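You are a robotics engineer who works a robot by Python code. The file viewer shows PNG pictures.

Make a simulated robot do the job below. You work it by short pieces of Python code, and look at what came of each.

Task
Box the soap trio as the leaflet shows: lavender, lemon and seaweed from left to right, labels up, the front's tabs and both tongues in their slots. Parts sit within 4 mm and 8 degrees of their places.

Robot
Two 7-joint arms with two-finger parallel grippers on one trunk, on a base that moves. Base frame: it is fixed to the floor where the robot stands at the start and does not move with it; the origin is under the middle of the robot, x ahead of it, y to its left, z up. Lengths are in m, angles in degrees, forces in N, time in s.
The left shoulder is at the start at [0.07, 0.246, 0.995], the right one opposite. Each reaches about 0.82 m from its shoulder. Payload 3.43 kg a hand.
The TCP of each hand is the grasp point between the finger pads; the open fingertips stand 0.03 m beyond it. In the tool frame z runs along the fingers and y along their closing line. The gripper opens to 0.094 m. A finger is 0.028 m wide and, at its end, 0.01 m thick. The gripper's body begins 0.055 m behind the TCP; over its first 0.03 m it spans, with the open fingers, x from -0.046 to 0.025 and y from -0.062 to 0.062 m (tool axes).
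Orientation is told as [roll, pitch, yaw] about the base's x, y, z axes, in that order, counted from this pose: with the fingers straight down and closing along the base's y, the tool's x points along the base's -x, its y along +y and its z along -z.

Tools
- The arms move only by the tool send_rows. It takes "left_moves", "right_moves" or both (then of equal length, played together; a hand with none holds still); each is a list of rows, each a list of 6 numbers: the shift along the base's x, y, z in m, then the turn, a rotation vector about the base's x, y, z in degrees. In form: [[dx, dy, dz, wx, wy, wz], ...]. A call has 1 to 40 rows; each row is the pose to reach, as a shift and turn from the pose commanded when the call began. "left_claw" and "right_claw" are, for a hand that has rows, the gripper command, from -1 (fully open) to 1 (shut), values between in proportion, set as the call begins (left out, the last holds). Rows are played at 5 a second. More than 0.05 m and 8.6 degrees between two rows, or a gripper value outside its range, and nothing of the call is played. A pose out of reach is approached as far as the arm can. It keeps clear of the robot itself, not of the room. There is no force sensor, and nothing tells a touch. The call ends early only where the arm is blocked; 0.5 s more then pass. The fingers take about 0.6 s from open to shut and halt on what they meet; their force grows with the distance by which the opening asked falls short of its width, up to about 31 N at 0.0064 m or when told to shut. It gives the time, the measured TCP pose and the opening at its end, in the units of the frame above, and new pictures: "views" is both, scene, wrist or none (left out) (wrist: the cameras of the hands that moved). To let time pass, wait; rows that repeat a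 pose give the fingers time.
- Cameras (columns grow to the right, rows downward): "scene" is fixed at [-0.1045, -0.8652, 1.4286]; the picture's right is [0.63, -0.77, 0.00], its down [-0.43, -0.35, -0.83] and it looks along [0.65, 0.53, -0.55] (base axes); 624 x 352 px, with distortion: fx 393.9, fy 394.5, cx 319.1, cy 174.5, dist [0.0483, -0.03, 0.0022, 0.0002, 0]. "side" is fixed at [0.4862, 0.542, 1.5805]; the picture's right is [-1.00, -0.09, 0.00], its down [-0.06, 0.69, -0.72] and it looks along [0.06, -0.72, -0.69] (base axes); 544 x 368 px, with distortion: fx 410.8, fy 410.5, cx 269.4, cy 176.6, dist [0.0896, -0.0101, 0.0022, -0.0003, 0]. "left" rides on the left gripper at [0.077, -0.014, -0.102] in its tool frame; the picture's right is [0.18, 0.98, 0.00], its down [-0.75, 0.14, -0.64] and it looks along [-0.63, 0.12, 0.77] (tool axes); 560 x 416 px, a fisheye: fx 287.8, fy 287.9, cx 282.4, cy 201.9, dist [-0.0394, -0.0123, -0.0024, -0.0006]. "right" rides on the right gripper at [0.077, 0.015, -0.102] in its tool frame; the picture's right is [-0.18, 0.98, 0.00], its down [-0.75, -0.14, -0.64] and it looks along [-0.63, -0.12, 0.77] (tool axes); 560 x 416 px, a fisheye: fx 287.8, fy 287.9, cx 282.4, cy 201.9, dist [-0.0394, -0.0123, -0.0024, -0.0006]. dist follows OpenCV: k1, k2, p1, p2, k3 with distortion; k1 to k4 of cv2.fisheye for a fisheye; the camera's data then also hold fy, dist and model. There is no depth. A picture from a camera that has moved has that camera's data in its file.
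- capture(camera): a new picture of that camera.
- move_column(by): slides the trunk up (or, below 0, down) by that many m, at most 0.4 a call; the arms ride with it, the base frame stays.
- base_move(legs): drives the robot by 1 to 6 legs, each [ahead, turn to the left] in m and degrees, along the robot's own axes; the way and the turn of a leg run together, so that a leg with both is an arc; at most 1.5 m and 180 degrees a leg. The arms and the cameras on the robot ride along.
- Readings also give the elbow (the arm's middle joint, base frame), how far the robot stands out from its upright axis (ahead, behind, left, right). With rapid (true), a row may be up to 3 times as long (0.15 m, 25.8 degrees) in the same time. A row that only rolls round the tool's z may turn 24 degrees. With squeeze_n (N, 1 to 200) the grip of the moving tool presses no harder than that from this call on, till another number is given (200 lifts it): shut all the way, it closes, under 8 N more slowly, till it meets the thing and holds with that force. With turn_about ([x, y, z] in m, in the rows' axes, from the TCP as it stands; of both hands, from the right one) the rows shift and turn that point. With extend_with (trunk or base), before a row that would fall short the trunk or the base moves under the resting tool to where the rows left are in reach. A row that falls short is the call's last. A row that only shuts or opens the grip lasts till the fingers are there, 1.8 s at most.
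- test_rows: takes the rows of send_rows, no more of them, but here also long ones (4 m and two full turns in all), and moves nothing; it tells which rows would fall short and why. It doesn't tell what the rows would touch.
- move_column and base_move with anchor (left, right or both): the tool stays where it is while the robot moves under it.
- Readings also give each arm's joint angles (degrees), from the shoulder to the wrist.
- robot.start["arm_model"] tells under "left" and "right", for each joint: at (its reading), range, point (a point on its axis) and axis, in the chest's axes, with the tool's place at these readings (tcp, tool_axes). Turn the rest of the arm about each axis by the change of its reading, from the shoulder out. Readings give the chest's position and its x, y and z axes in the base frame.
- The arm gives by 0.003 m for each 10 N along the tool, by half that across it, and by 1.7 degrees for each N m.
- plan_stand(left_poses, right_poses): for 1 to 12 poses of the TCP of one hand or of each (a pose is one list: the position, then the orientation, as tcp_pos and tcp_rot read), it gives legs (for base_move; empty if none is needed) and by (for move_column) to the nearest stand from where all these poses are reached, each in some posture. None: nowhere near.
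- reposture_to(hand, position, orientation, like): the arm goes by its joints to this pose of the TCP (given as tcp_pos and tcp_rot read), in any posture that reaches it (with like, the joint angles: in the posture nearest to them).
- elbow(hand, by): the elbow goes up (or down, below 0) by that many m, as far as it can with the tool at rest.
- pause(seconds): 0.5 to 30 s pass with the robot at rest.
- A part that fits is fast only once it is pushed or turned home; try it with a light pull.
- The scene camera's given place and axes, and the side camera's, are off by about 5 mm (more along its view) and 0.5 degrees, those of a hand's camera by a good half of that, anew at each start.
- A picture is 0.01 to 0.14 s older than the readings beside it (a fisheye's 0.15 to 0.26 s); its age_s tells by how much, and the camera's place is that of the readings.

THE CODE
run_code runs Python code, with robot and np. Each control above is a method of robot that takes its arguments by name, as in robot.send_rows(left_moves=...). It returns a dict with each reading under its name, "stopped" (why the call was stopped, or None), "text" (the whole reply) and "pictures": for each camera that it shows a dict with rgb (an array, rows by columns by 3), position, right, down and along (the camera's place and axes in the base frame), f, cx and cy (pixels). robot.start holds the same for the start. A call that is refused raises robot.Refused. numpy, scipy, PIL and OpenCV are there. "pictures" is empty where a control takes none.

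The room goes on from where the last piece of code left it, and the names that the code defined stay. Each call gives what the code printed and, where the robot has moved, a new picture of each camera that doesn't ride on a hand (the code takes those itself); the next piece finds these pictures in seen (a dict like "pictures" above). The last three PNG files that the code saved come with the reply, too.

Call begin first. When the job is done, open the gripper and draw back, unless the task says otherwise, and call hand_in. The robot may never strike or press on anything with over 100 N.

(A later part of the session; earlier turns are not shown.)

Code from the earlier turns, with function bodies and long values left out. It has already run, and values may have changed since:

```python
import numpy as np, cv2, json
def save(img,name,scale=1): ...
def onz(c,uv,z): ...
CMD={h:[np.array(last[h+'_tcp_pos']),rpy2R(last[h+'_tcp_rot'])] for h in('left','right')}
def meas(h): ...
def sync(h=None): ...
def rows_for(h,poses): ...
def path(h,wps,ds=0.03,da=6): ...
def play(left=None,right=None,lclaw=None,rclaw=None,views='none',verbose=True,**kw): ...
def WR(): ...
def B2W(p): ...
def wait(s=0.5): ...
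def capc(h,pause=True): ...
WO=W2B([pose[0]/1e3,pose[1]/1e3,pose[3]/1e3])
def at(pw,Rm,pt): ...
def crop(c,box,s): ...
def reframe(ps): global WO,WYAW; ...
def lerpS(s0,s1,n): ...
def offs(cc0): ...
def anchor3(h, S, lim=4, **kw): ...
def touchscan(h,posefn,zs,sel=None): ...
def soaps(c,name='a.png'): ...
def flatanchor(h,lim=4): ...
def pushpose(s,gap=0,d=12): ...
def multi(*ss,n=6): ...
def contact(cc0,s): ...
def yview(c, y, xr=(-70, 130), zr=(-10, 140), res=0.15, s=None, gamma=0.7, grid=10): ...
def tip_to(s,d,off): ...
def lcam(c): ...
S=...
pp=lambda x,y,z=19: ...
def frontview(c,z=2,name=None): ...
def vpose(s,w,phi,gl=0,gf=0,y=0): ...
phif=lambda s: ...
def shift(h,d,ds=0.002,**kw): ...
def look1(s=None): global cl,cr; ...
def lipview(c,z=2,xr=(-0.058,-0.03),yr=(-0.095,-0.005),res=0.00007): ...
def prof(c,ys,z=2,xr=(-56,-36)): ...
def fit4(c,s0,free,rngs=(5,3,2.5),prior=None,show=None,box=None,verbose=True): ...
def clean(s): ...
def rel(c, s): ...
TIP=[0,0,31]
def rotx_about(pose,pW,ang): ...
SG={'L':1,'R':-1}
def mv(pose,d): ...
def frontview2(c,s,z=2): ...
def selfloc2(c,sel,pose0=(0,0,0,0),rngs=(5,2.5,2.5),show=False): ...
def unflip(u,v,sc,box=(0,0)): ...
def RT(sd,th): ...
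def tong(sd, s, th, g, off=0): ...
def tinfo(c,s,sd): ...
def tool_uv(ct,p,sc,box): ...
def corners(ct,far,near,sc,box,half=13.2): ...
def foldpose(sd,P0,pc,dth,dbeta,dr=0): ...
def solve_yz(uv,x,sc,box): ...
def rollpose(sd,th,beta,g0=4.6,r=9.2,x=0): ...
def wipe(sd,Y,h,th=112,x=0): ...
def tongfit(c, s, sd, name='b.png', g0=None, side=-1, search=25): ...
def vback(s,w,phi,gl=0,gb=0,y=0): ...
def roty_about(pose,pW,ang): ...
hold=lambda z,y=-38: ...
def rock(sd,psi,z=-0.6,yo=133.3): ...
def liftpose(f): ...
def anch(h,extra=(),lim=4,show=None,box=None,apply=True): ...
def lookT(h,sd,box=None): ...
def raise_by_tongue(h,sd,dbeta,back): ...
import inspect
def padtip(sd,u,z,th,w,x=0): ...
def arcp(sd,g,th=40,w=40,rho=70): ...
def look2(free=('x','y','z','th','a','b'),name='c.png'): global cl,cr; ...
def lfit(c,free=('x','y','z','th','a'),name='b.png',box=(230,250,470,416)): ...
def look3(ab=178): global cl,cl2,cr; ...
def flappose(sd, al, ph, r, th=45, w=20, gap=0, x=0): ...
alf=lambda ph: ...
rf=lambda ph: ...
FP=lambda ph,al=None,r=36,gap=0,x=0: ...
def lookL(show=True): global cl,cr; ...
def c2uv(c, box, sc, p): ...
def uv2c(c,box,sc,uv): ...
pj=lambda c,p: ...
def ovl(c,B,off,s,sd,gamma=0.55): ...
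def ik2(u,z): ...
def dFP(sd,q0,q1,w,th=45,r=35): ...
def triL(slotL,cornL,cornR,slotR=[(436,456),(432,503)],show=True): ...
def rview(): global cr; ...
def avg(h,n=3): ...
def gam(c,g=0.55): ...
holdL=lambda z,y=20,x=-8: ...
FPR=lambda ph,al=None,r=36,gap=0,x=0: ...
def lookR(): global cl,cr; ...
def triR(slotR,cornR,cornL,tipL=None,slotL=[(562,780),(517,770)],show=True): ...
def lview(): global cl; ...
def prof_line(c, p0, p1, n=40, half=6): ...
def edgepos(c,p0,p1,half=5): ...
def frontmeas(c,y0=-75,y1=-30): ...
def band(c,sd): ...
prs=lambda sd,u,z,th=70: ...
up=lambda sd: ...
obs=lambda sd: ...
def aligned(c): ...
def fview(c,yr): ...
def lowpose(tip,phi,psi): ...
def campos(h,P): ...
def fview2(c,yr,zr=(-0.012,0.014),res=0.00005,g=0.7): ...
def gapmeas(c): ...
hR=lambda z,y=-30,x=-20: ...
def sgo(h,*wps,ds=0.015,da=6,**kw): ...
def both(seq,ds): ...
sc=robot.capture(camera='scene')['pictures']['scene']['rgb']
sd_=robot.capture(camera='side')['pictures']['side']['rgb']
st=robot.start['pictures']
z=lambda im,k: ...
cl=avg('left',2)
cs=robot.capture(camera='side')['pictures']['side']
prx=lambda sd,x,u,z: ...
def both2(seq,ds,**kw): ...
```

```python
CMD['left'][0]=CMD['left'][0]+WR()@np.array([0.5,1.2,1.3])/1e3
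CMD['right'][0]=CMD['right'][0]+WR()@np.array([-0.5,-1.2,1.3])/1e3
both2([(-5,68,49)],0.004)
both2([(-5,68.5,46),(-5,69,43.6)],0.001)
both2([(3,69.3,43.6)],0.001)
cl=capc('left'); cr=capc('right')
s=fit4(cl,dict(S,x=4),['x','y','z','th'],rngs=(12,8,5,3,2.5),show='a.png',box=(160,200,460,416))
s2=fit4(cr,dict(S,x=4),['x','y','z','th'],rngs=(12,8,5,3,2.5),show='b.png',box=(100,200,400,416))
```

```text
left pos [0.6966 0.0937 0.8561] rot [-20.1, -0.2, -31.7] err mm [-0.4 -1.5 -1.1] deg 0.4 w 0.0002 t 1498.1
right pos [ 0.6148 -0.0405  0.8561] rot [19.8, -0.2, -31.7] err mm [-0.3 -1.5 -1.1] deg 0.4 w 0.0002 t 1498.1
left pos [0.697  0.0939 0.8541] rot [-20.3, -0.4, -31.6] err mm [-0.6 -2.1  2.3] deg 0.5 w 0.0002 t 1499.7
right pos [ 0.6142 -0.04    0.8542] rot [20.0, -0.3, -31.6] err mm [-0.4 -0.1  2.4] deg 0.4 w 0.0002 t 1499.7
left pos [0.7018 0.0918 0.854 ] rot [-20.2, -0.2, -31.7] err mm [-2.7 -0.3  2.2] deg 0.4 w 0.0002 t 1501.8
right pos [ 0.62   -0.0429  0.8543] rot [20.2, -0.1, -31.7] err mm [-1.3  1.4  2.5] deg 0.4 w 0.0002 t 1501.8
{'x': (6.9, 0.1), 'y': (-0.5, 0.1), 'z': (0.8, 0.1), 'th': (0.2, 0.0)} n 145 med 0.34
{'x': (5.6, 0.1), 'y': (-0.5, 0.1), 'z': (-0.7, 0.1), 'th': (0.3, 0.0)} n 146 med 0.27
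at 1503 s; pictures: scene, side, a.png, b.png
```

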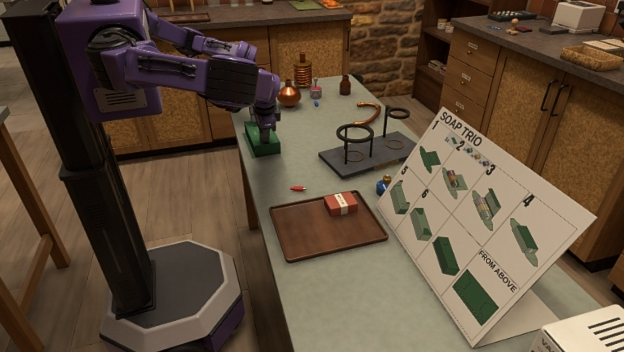

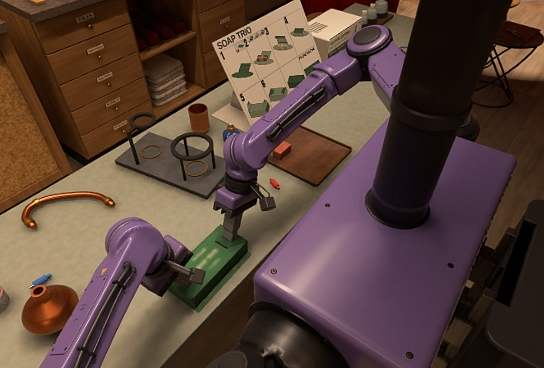

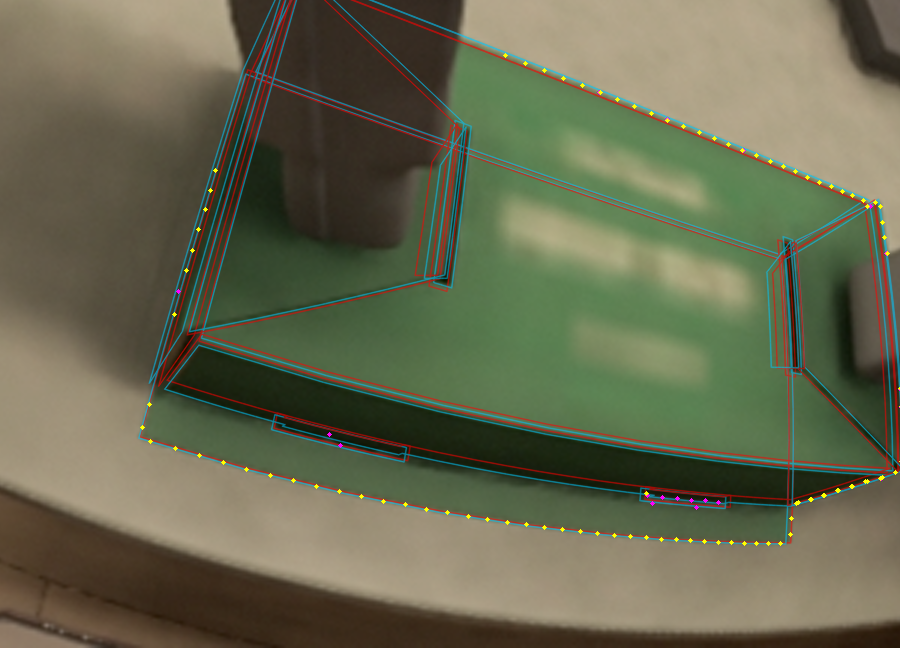

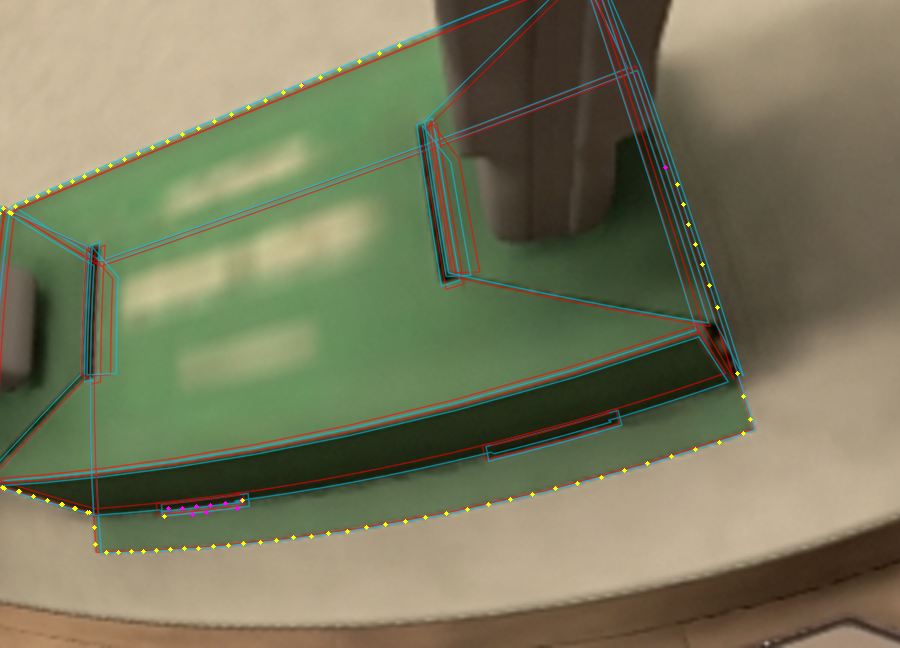

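```python
both2([(43,69.6,43.6)],0.0013)
both2([(41.5,70.5,43.8),(41.5,72,45),(41.5,73.5,46.5),(41.5,75,49)],0.0008)
both2([(41.5,76,56),(41.5,60,64)],0.004)
cl=capc('left'); cr=capc('right')
s=fit4(cl,dict(S,x=45),['x','y','z','th'],rngs=(12,8,5,3,2.5),show='a.png',box=(160,200,460,416))
s2=fit4(cr,dict(S,x=45),['x','y','z','th'],rngs=(12,8,5,3,2.5),show='b.png',box=(100,200,400,416))
```

```text
left pos [0.7354 0.0717 0.8544] rot [-20.2, -0.1, -31.6] err mm [-3.4  0.2  2.6] deg 0.3 w 0.0002 t 1509.4
right pos [ 0.6532 -0.0637  0.8548] rot [20.2, -0.1, -31.8] err mm [-2.1  1.7  3. ] deg 0.5 w 0.0002 t 1509.4
left pos [0.7394 0.0761 0.8571] rot [-20.1, -0.2, -31.6] err mm [-1.  -0.8 -0.1] deg 0.3 w 0.0002 t 1512.4
right pos [ 0.6506 -0.0699  0.8582] rot [19.8, -0.2, -31.6] err mm [-0.6 -0.7  1. ] deg 0.3 w 0.0002 t 1512.4
left pos [0.7323 0.0632 0.8708] rot [-20.1, -0.2, -31.6] err mm [-0.3 -0.9 -1.4] deg 0.3 w 0.0002 t 1514.1
right pos [ 0.6576 -0.0568  0.872 ] rot [19.8, -0.2, -31.6] err mm [-1.4 -0.4 -0.2] deg 0.3 w 0.0002 t 1514.1
{'x': (44.5, 0.1), 'y': (1.6, 0.1), 'z': (1.8, 0.1), 'th': (0.3, 0.0)} n 156 med 0.35
{'x': (44.7, 0.1), 'y': (-0.7, 0.1), 'z': (2.0, 0.1), 'th': (0.3, 0.0)} n 156 med 0.20
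at 1515 s; pictures: scene, side, a.png, b.png
```

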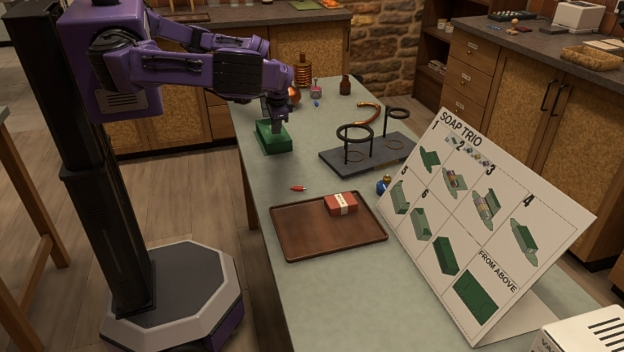

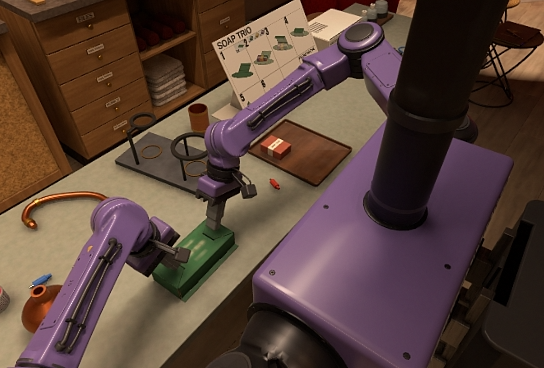

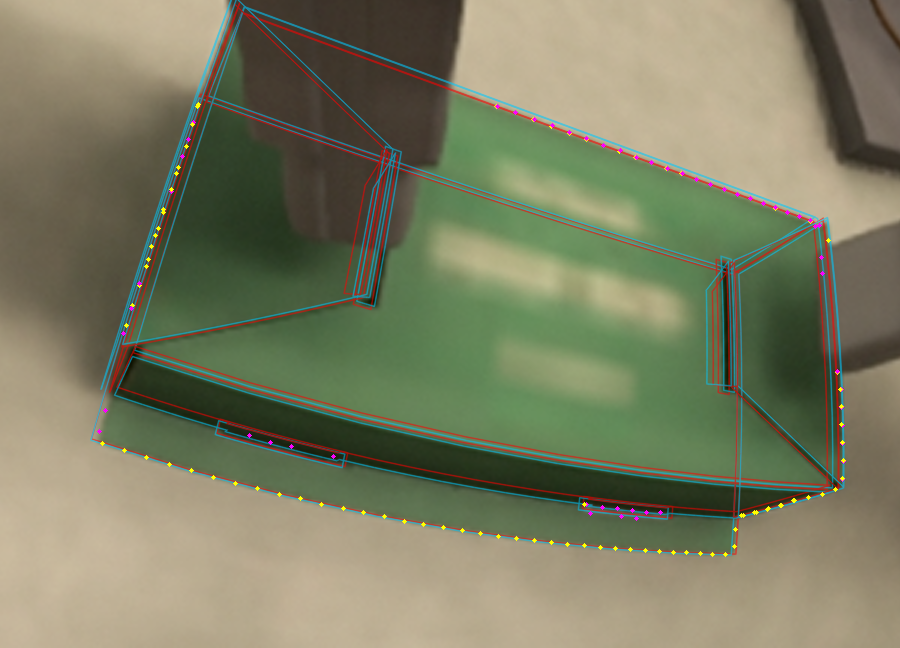

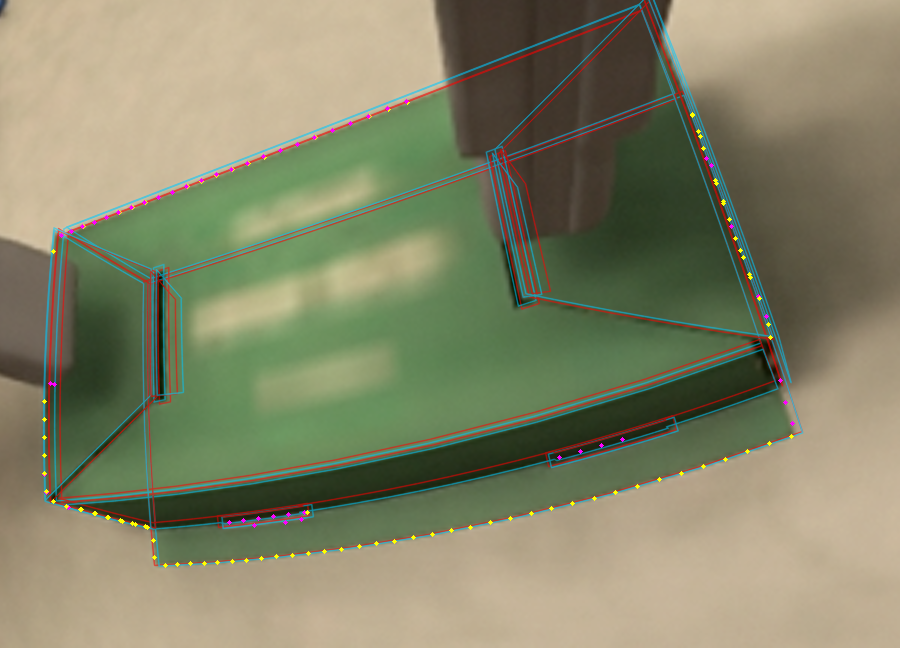

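```python
reframe([44.6,0.4,0.3])
cl=avg('left',2); cr=avg('right',2); print('bands R,L',band(cl,'R'),band(cr,'L'))
sgo('right',prs('R',100,100))
sgo('left',prs('L',70,115),lowpose([5,65,140],-15,0),lowpose([10,60,140],-40,0),lowpose([5,55,105],-66,0))
sgo('left',lowpose([-5,48,80],-69,0),lowpose([-12,40,68],-69,0),ds=0.008)
cl=avg('left',4); print(gapmeas(cl))
save(np.ascontiguousarray(gam(cl,0.7)['rgb'][::-1,::-1][250:]),'a.png',2.5)
save(np.vstack([fview2(cl,(-0.08,-0.015),zr=(-0.004,0.010)),fview2(cl,(0.015,0.08),zr=(-0.004,0.010))]),'b.png')
```

```text
frame [0.6986 0.0026 0.7791] -31.100201616273566
bands R,L 2.93 3.14
right pos [ 0.6411 -0.0941  0.9077] rot [20.0, -0.2, -31.2] err mm [-0.4 -2.  -0.5] deg 0.2 w 0.0002 t 1517.4
left pos [0.7055 0.0608 0.8971] rot [0.1, -66.0, -31.4] err mm [-1.6 -0.9  0.4] deg 0.2 w 0.0002 t 1521.6
left pos [0.6852 0.0555 0.858 ] rot [0.4, -69.0, -31.4] err mm [ 1.  -2.5 -0.2] deg 0.2 w 0.0002 t 1523.4
([array([16., 14., 16., 32., 49., 59., 66., 71.]), array([13., 11., 12., 25., 44., 54., 62., 69.])], np.float64(4.2))
at 1524 s; pictures: scene, side, a.png, b.png
```

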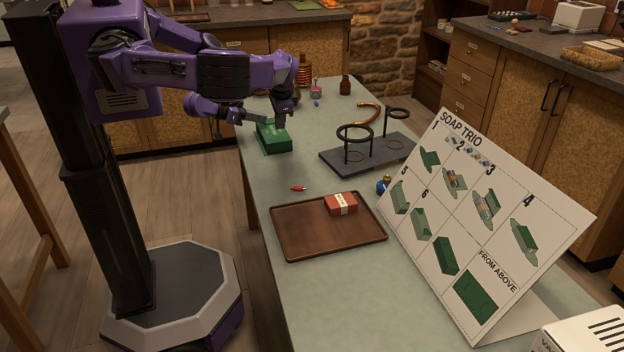

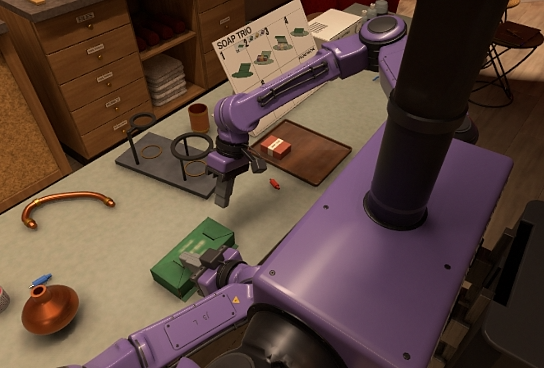

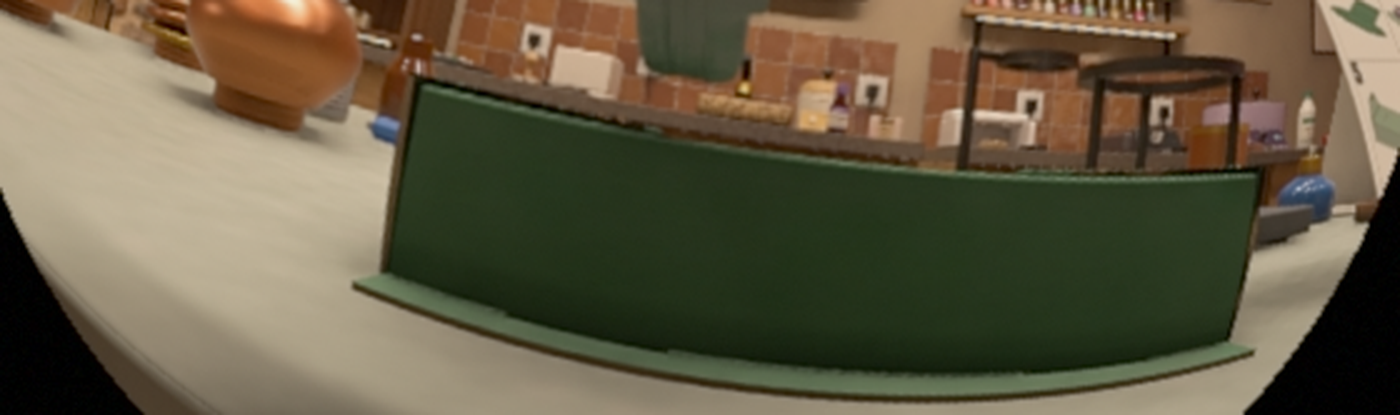

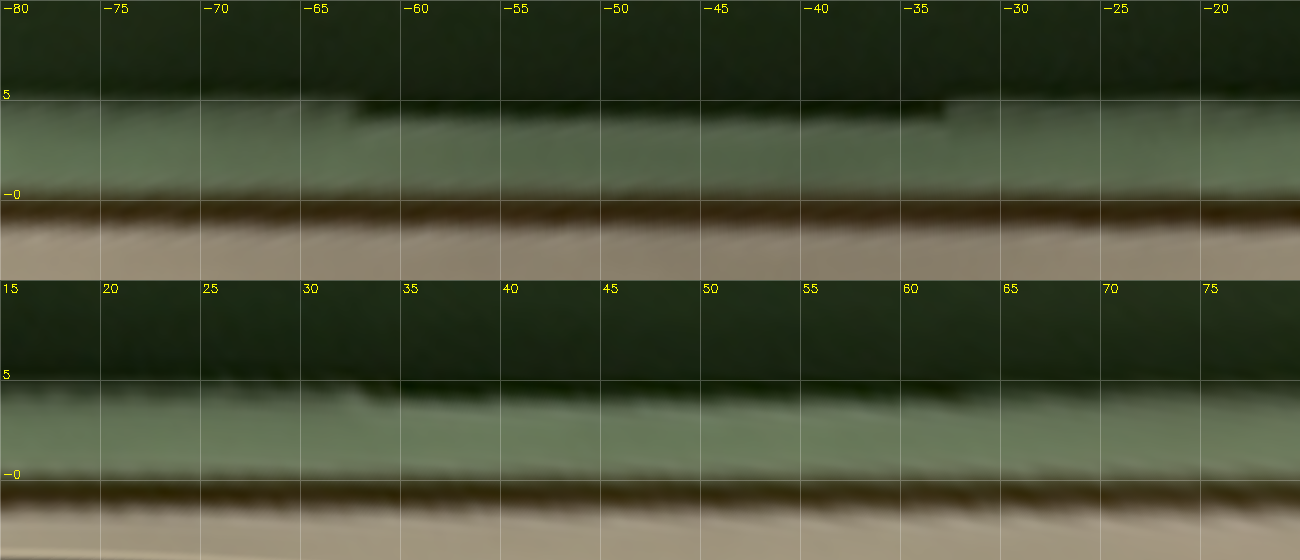

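```python
sgo('right',at([-45,-170,220],RT('R',80),TIP),ds=0.02)
sgo('left',lowpose([-5,50,80],-69,0),lowpose([5,55,105],-66,0),lowpose([10,60,140],-40,0),lowpose([5,65,150],-15,0),at([-45,160,220],RT('L',80),TIP),ds=0.02)
play(left=[tuple(CMD['left'])]*3,right=[tuple(CMD['right'])]*3,lclaw=-1,rclaw=-1)
wait(5)
cl=avg('left',3); cr=avg('right',3)
s=fit4(dict(cl,rgb=cl['rgb'].astype(np.uint8)),S,['x','y','z','th','a'])
save(crop(gam(cl,0.7),(260,200,520,400),4),'a.png'); save(crop(gam(cr,0.7),(40,200,300,400),4),'b.png')
```

```text
right pos [ 0.5693 -0.1232  1.03  ] rot [10.2, -0.3, -31.2] err mm [-0.2  1.2  0.4] deg 0.4 w 0.0002 t 1526.0
left pos [0.7447 0.1674 1.0294] rot [-10.4, -0.2, -31.0] err mm [-0.8 -0.  -0.2] deg 0.5 w 0.0002 t 1530.6
left pos [0.7449 0.1669 1.029 ] rot [-10.3, -0.2, -31.0] err mm [-0.6 -0.5 -0.6] deg 0.4 w 0.0935 t 1531.7
right pos [ 0.5702 -0.1236  1.0296] rot [9.8, 0.0, -31.3] err mm [ 0.7  0.8 -0. ] deg 0.3 w 0.0937 t 1531.7
{'x': (-1.2, 0.1), 'y': (0.0, 0.2), 'z': (1.3, 0.3), 'th': (-0.1, 0.1), 'a': (88.7, 0.3)} n 210 med 0.32
at 1538 s; pictures: scene, side, a.png, b.png
```

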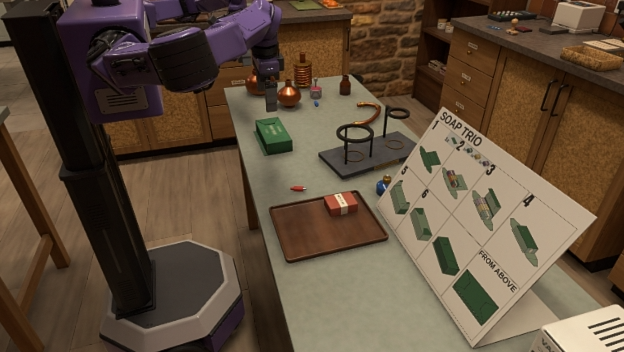

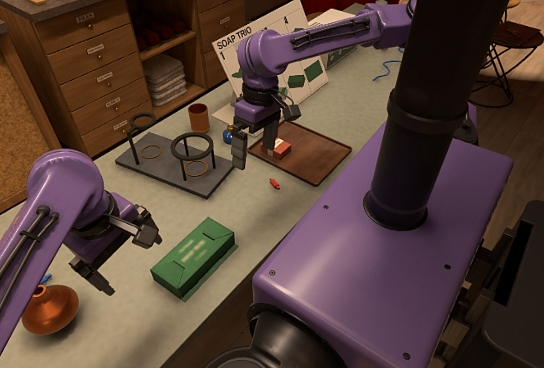

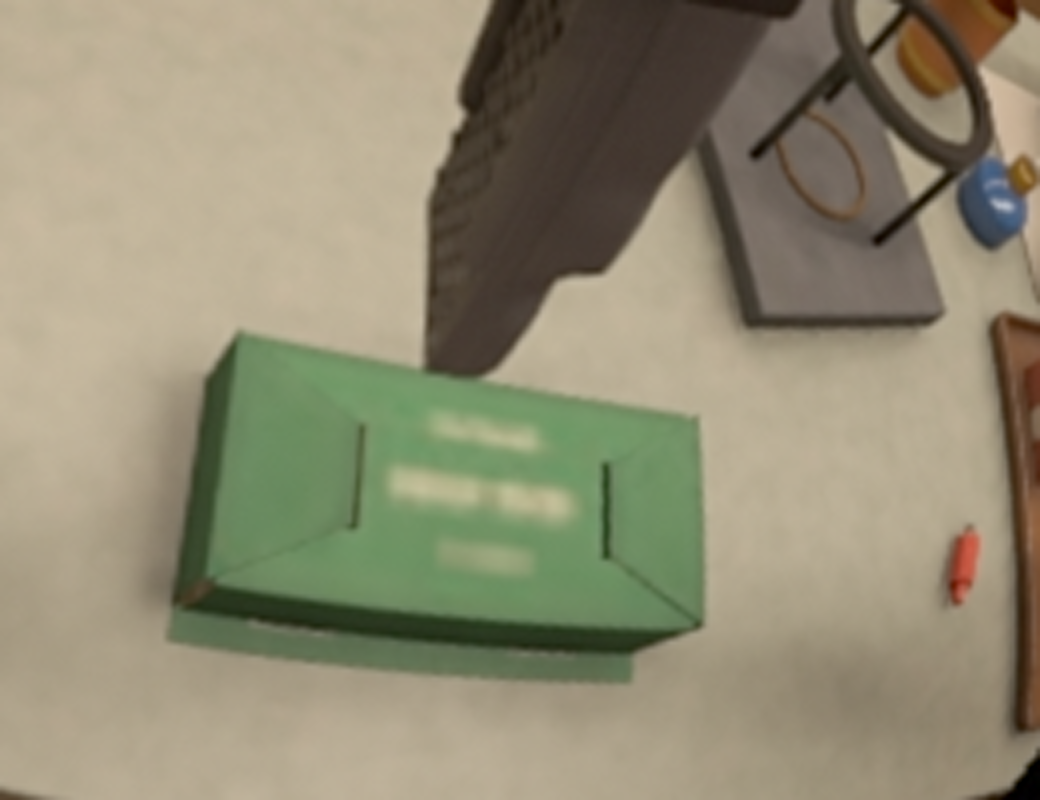

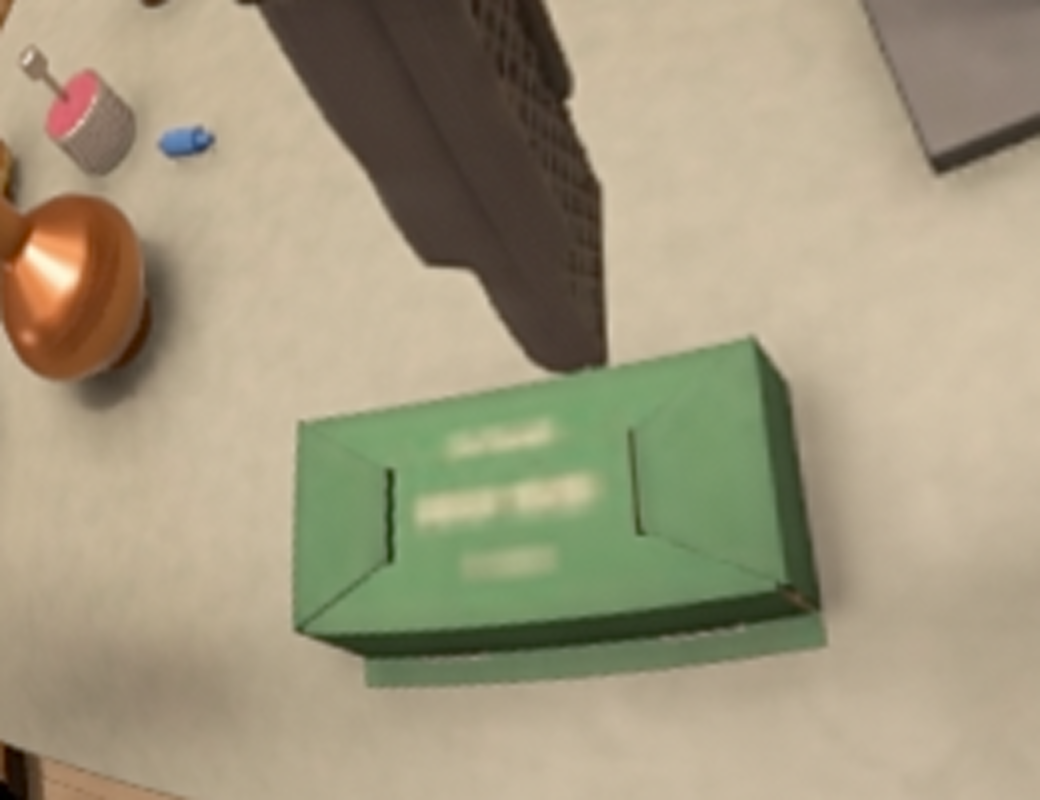

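Request:
hand_in()

```text
Handed in.
```

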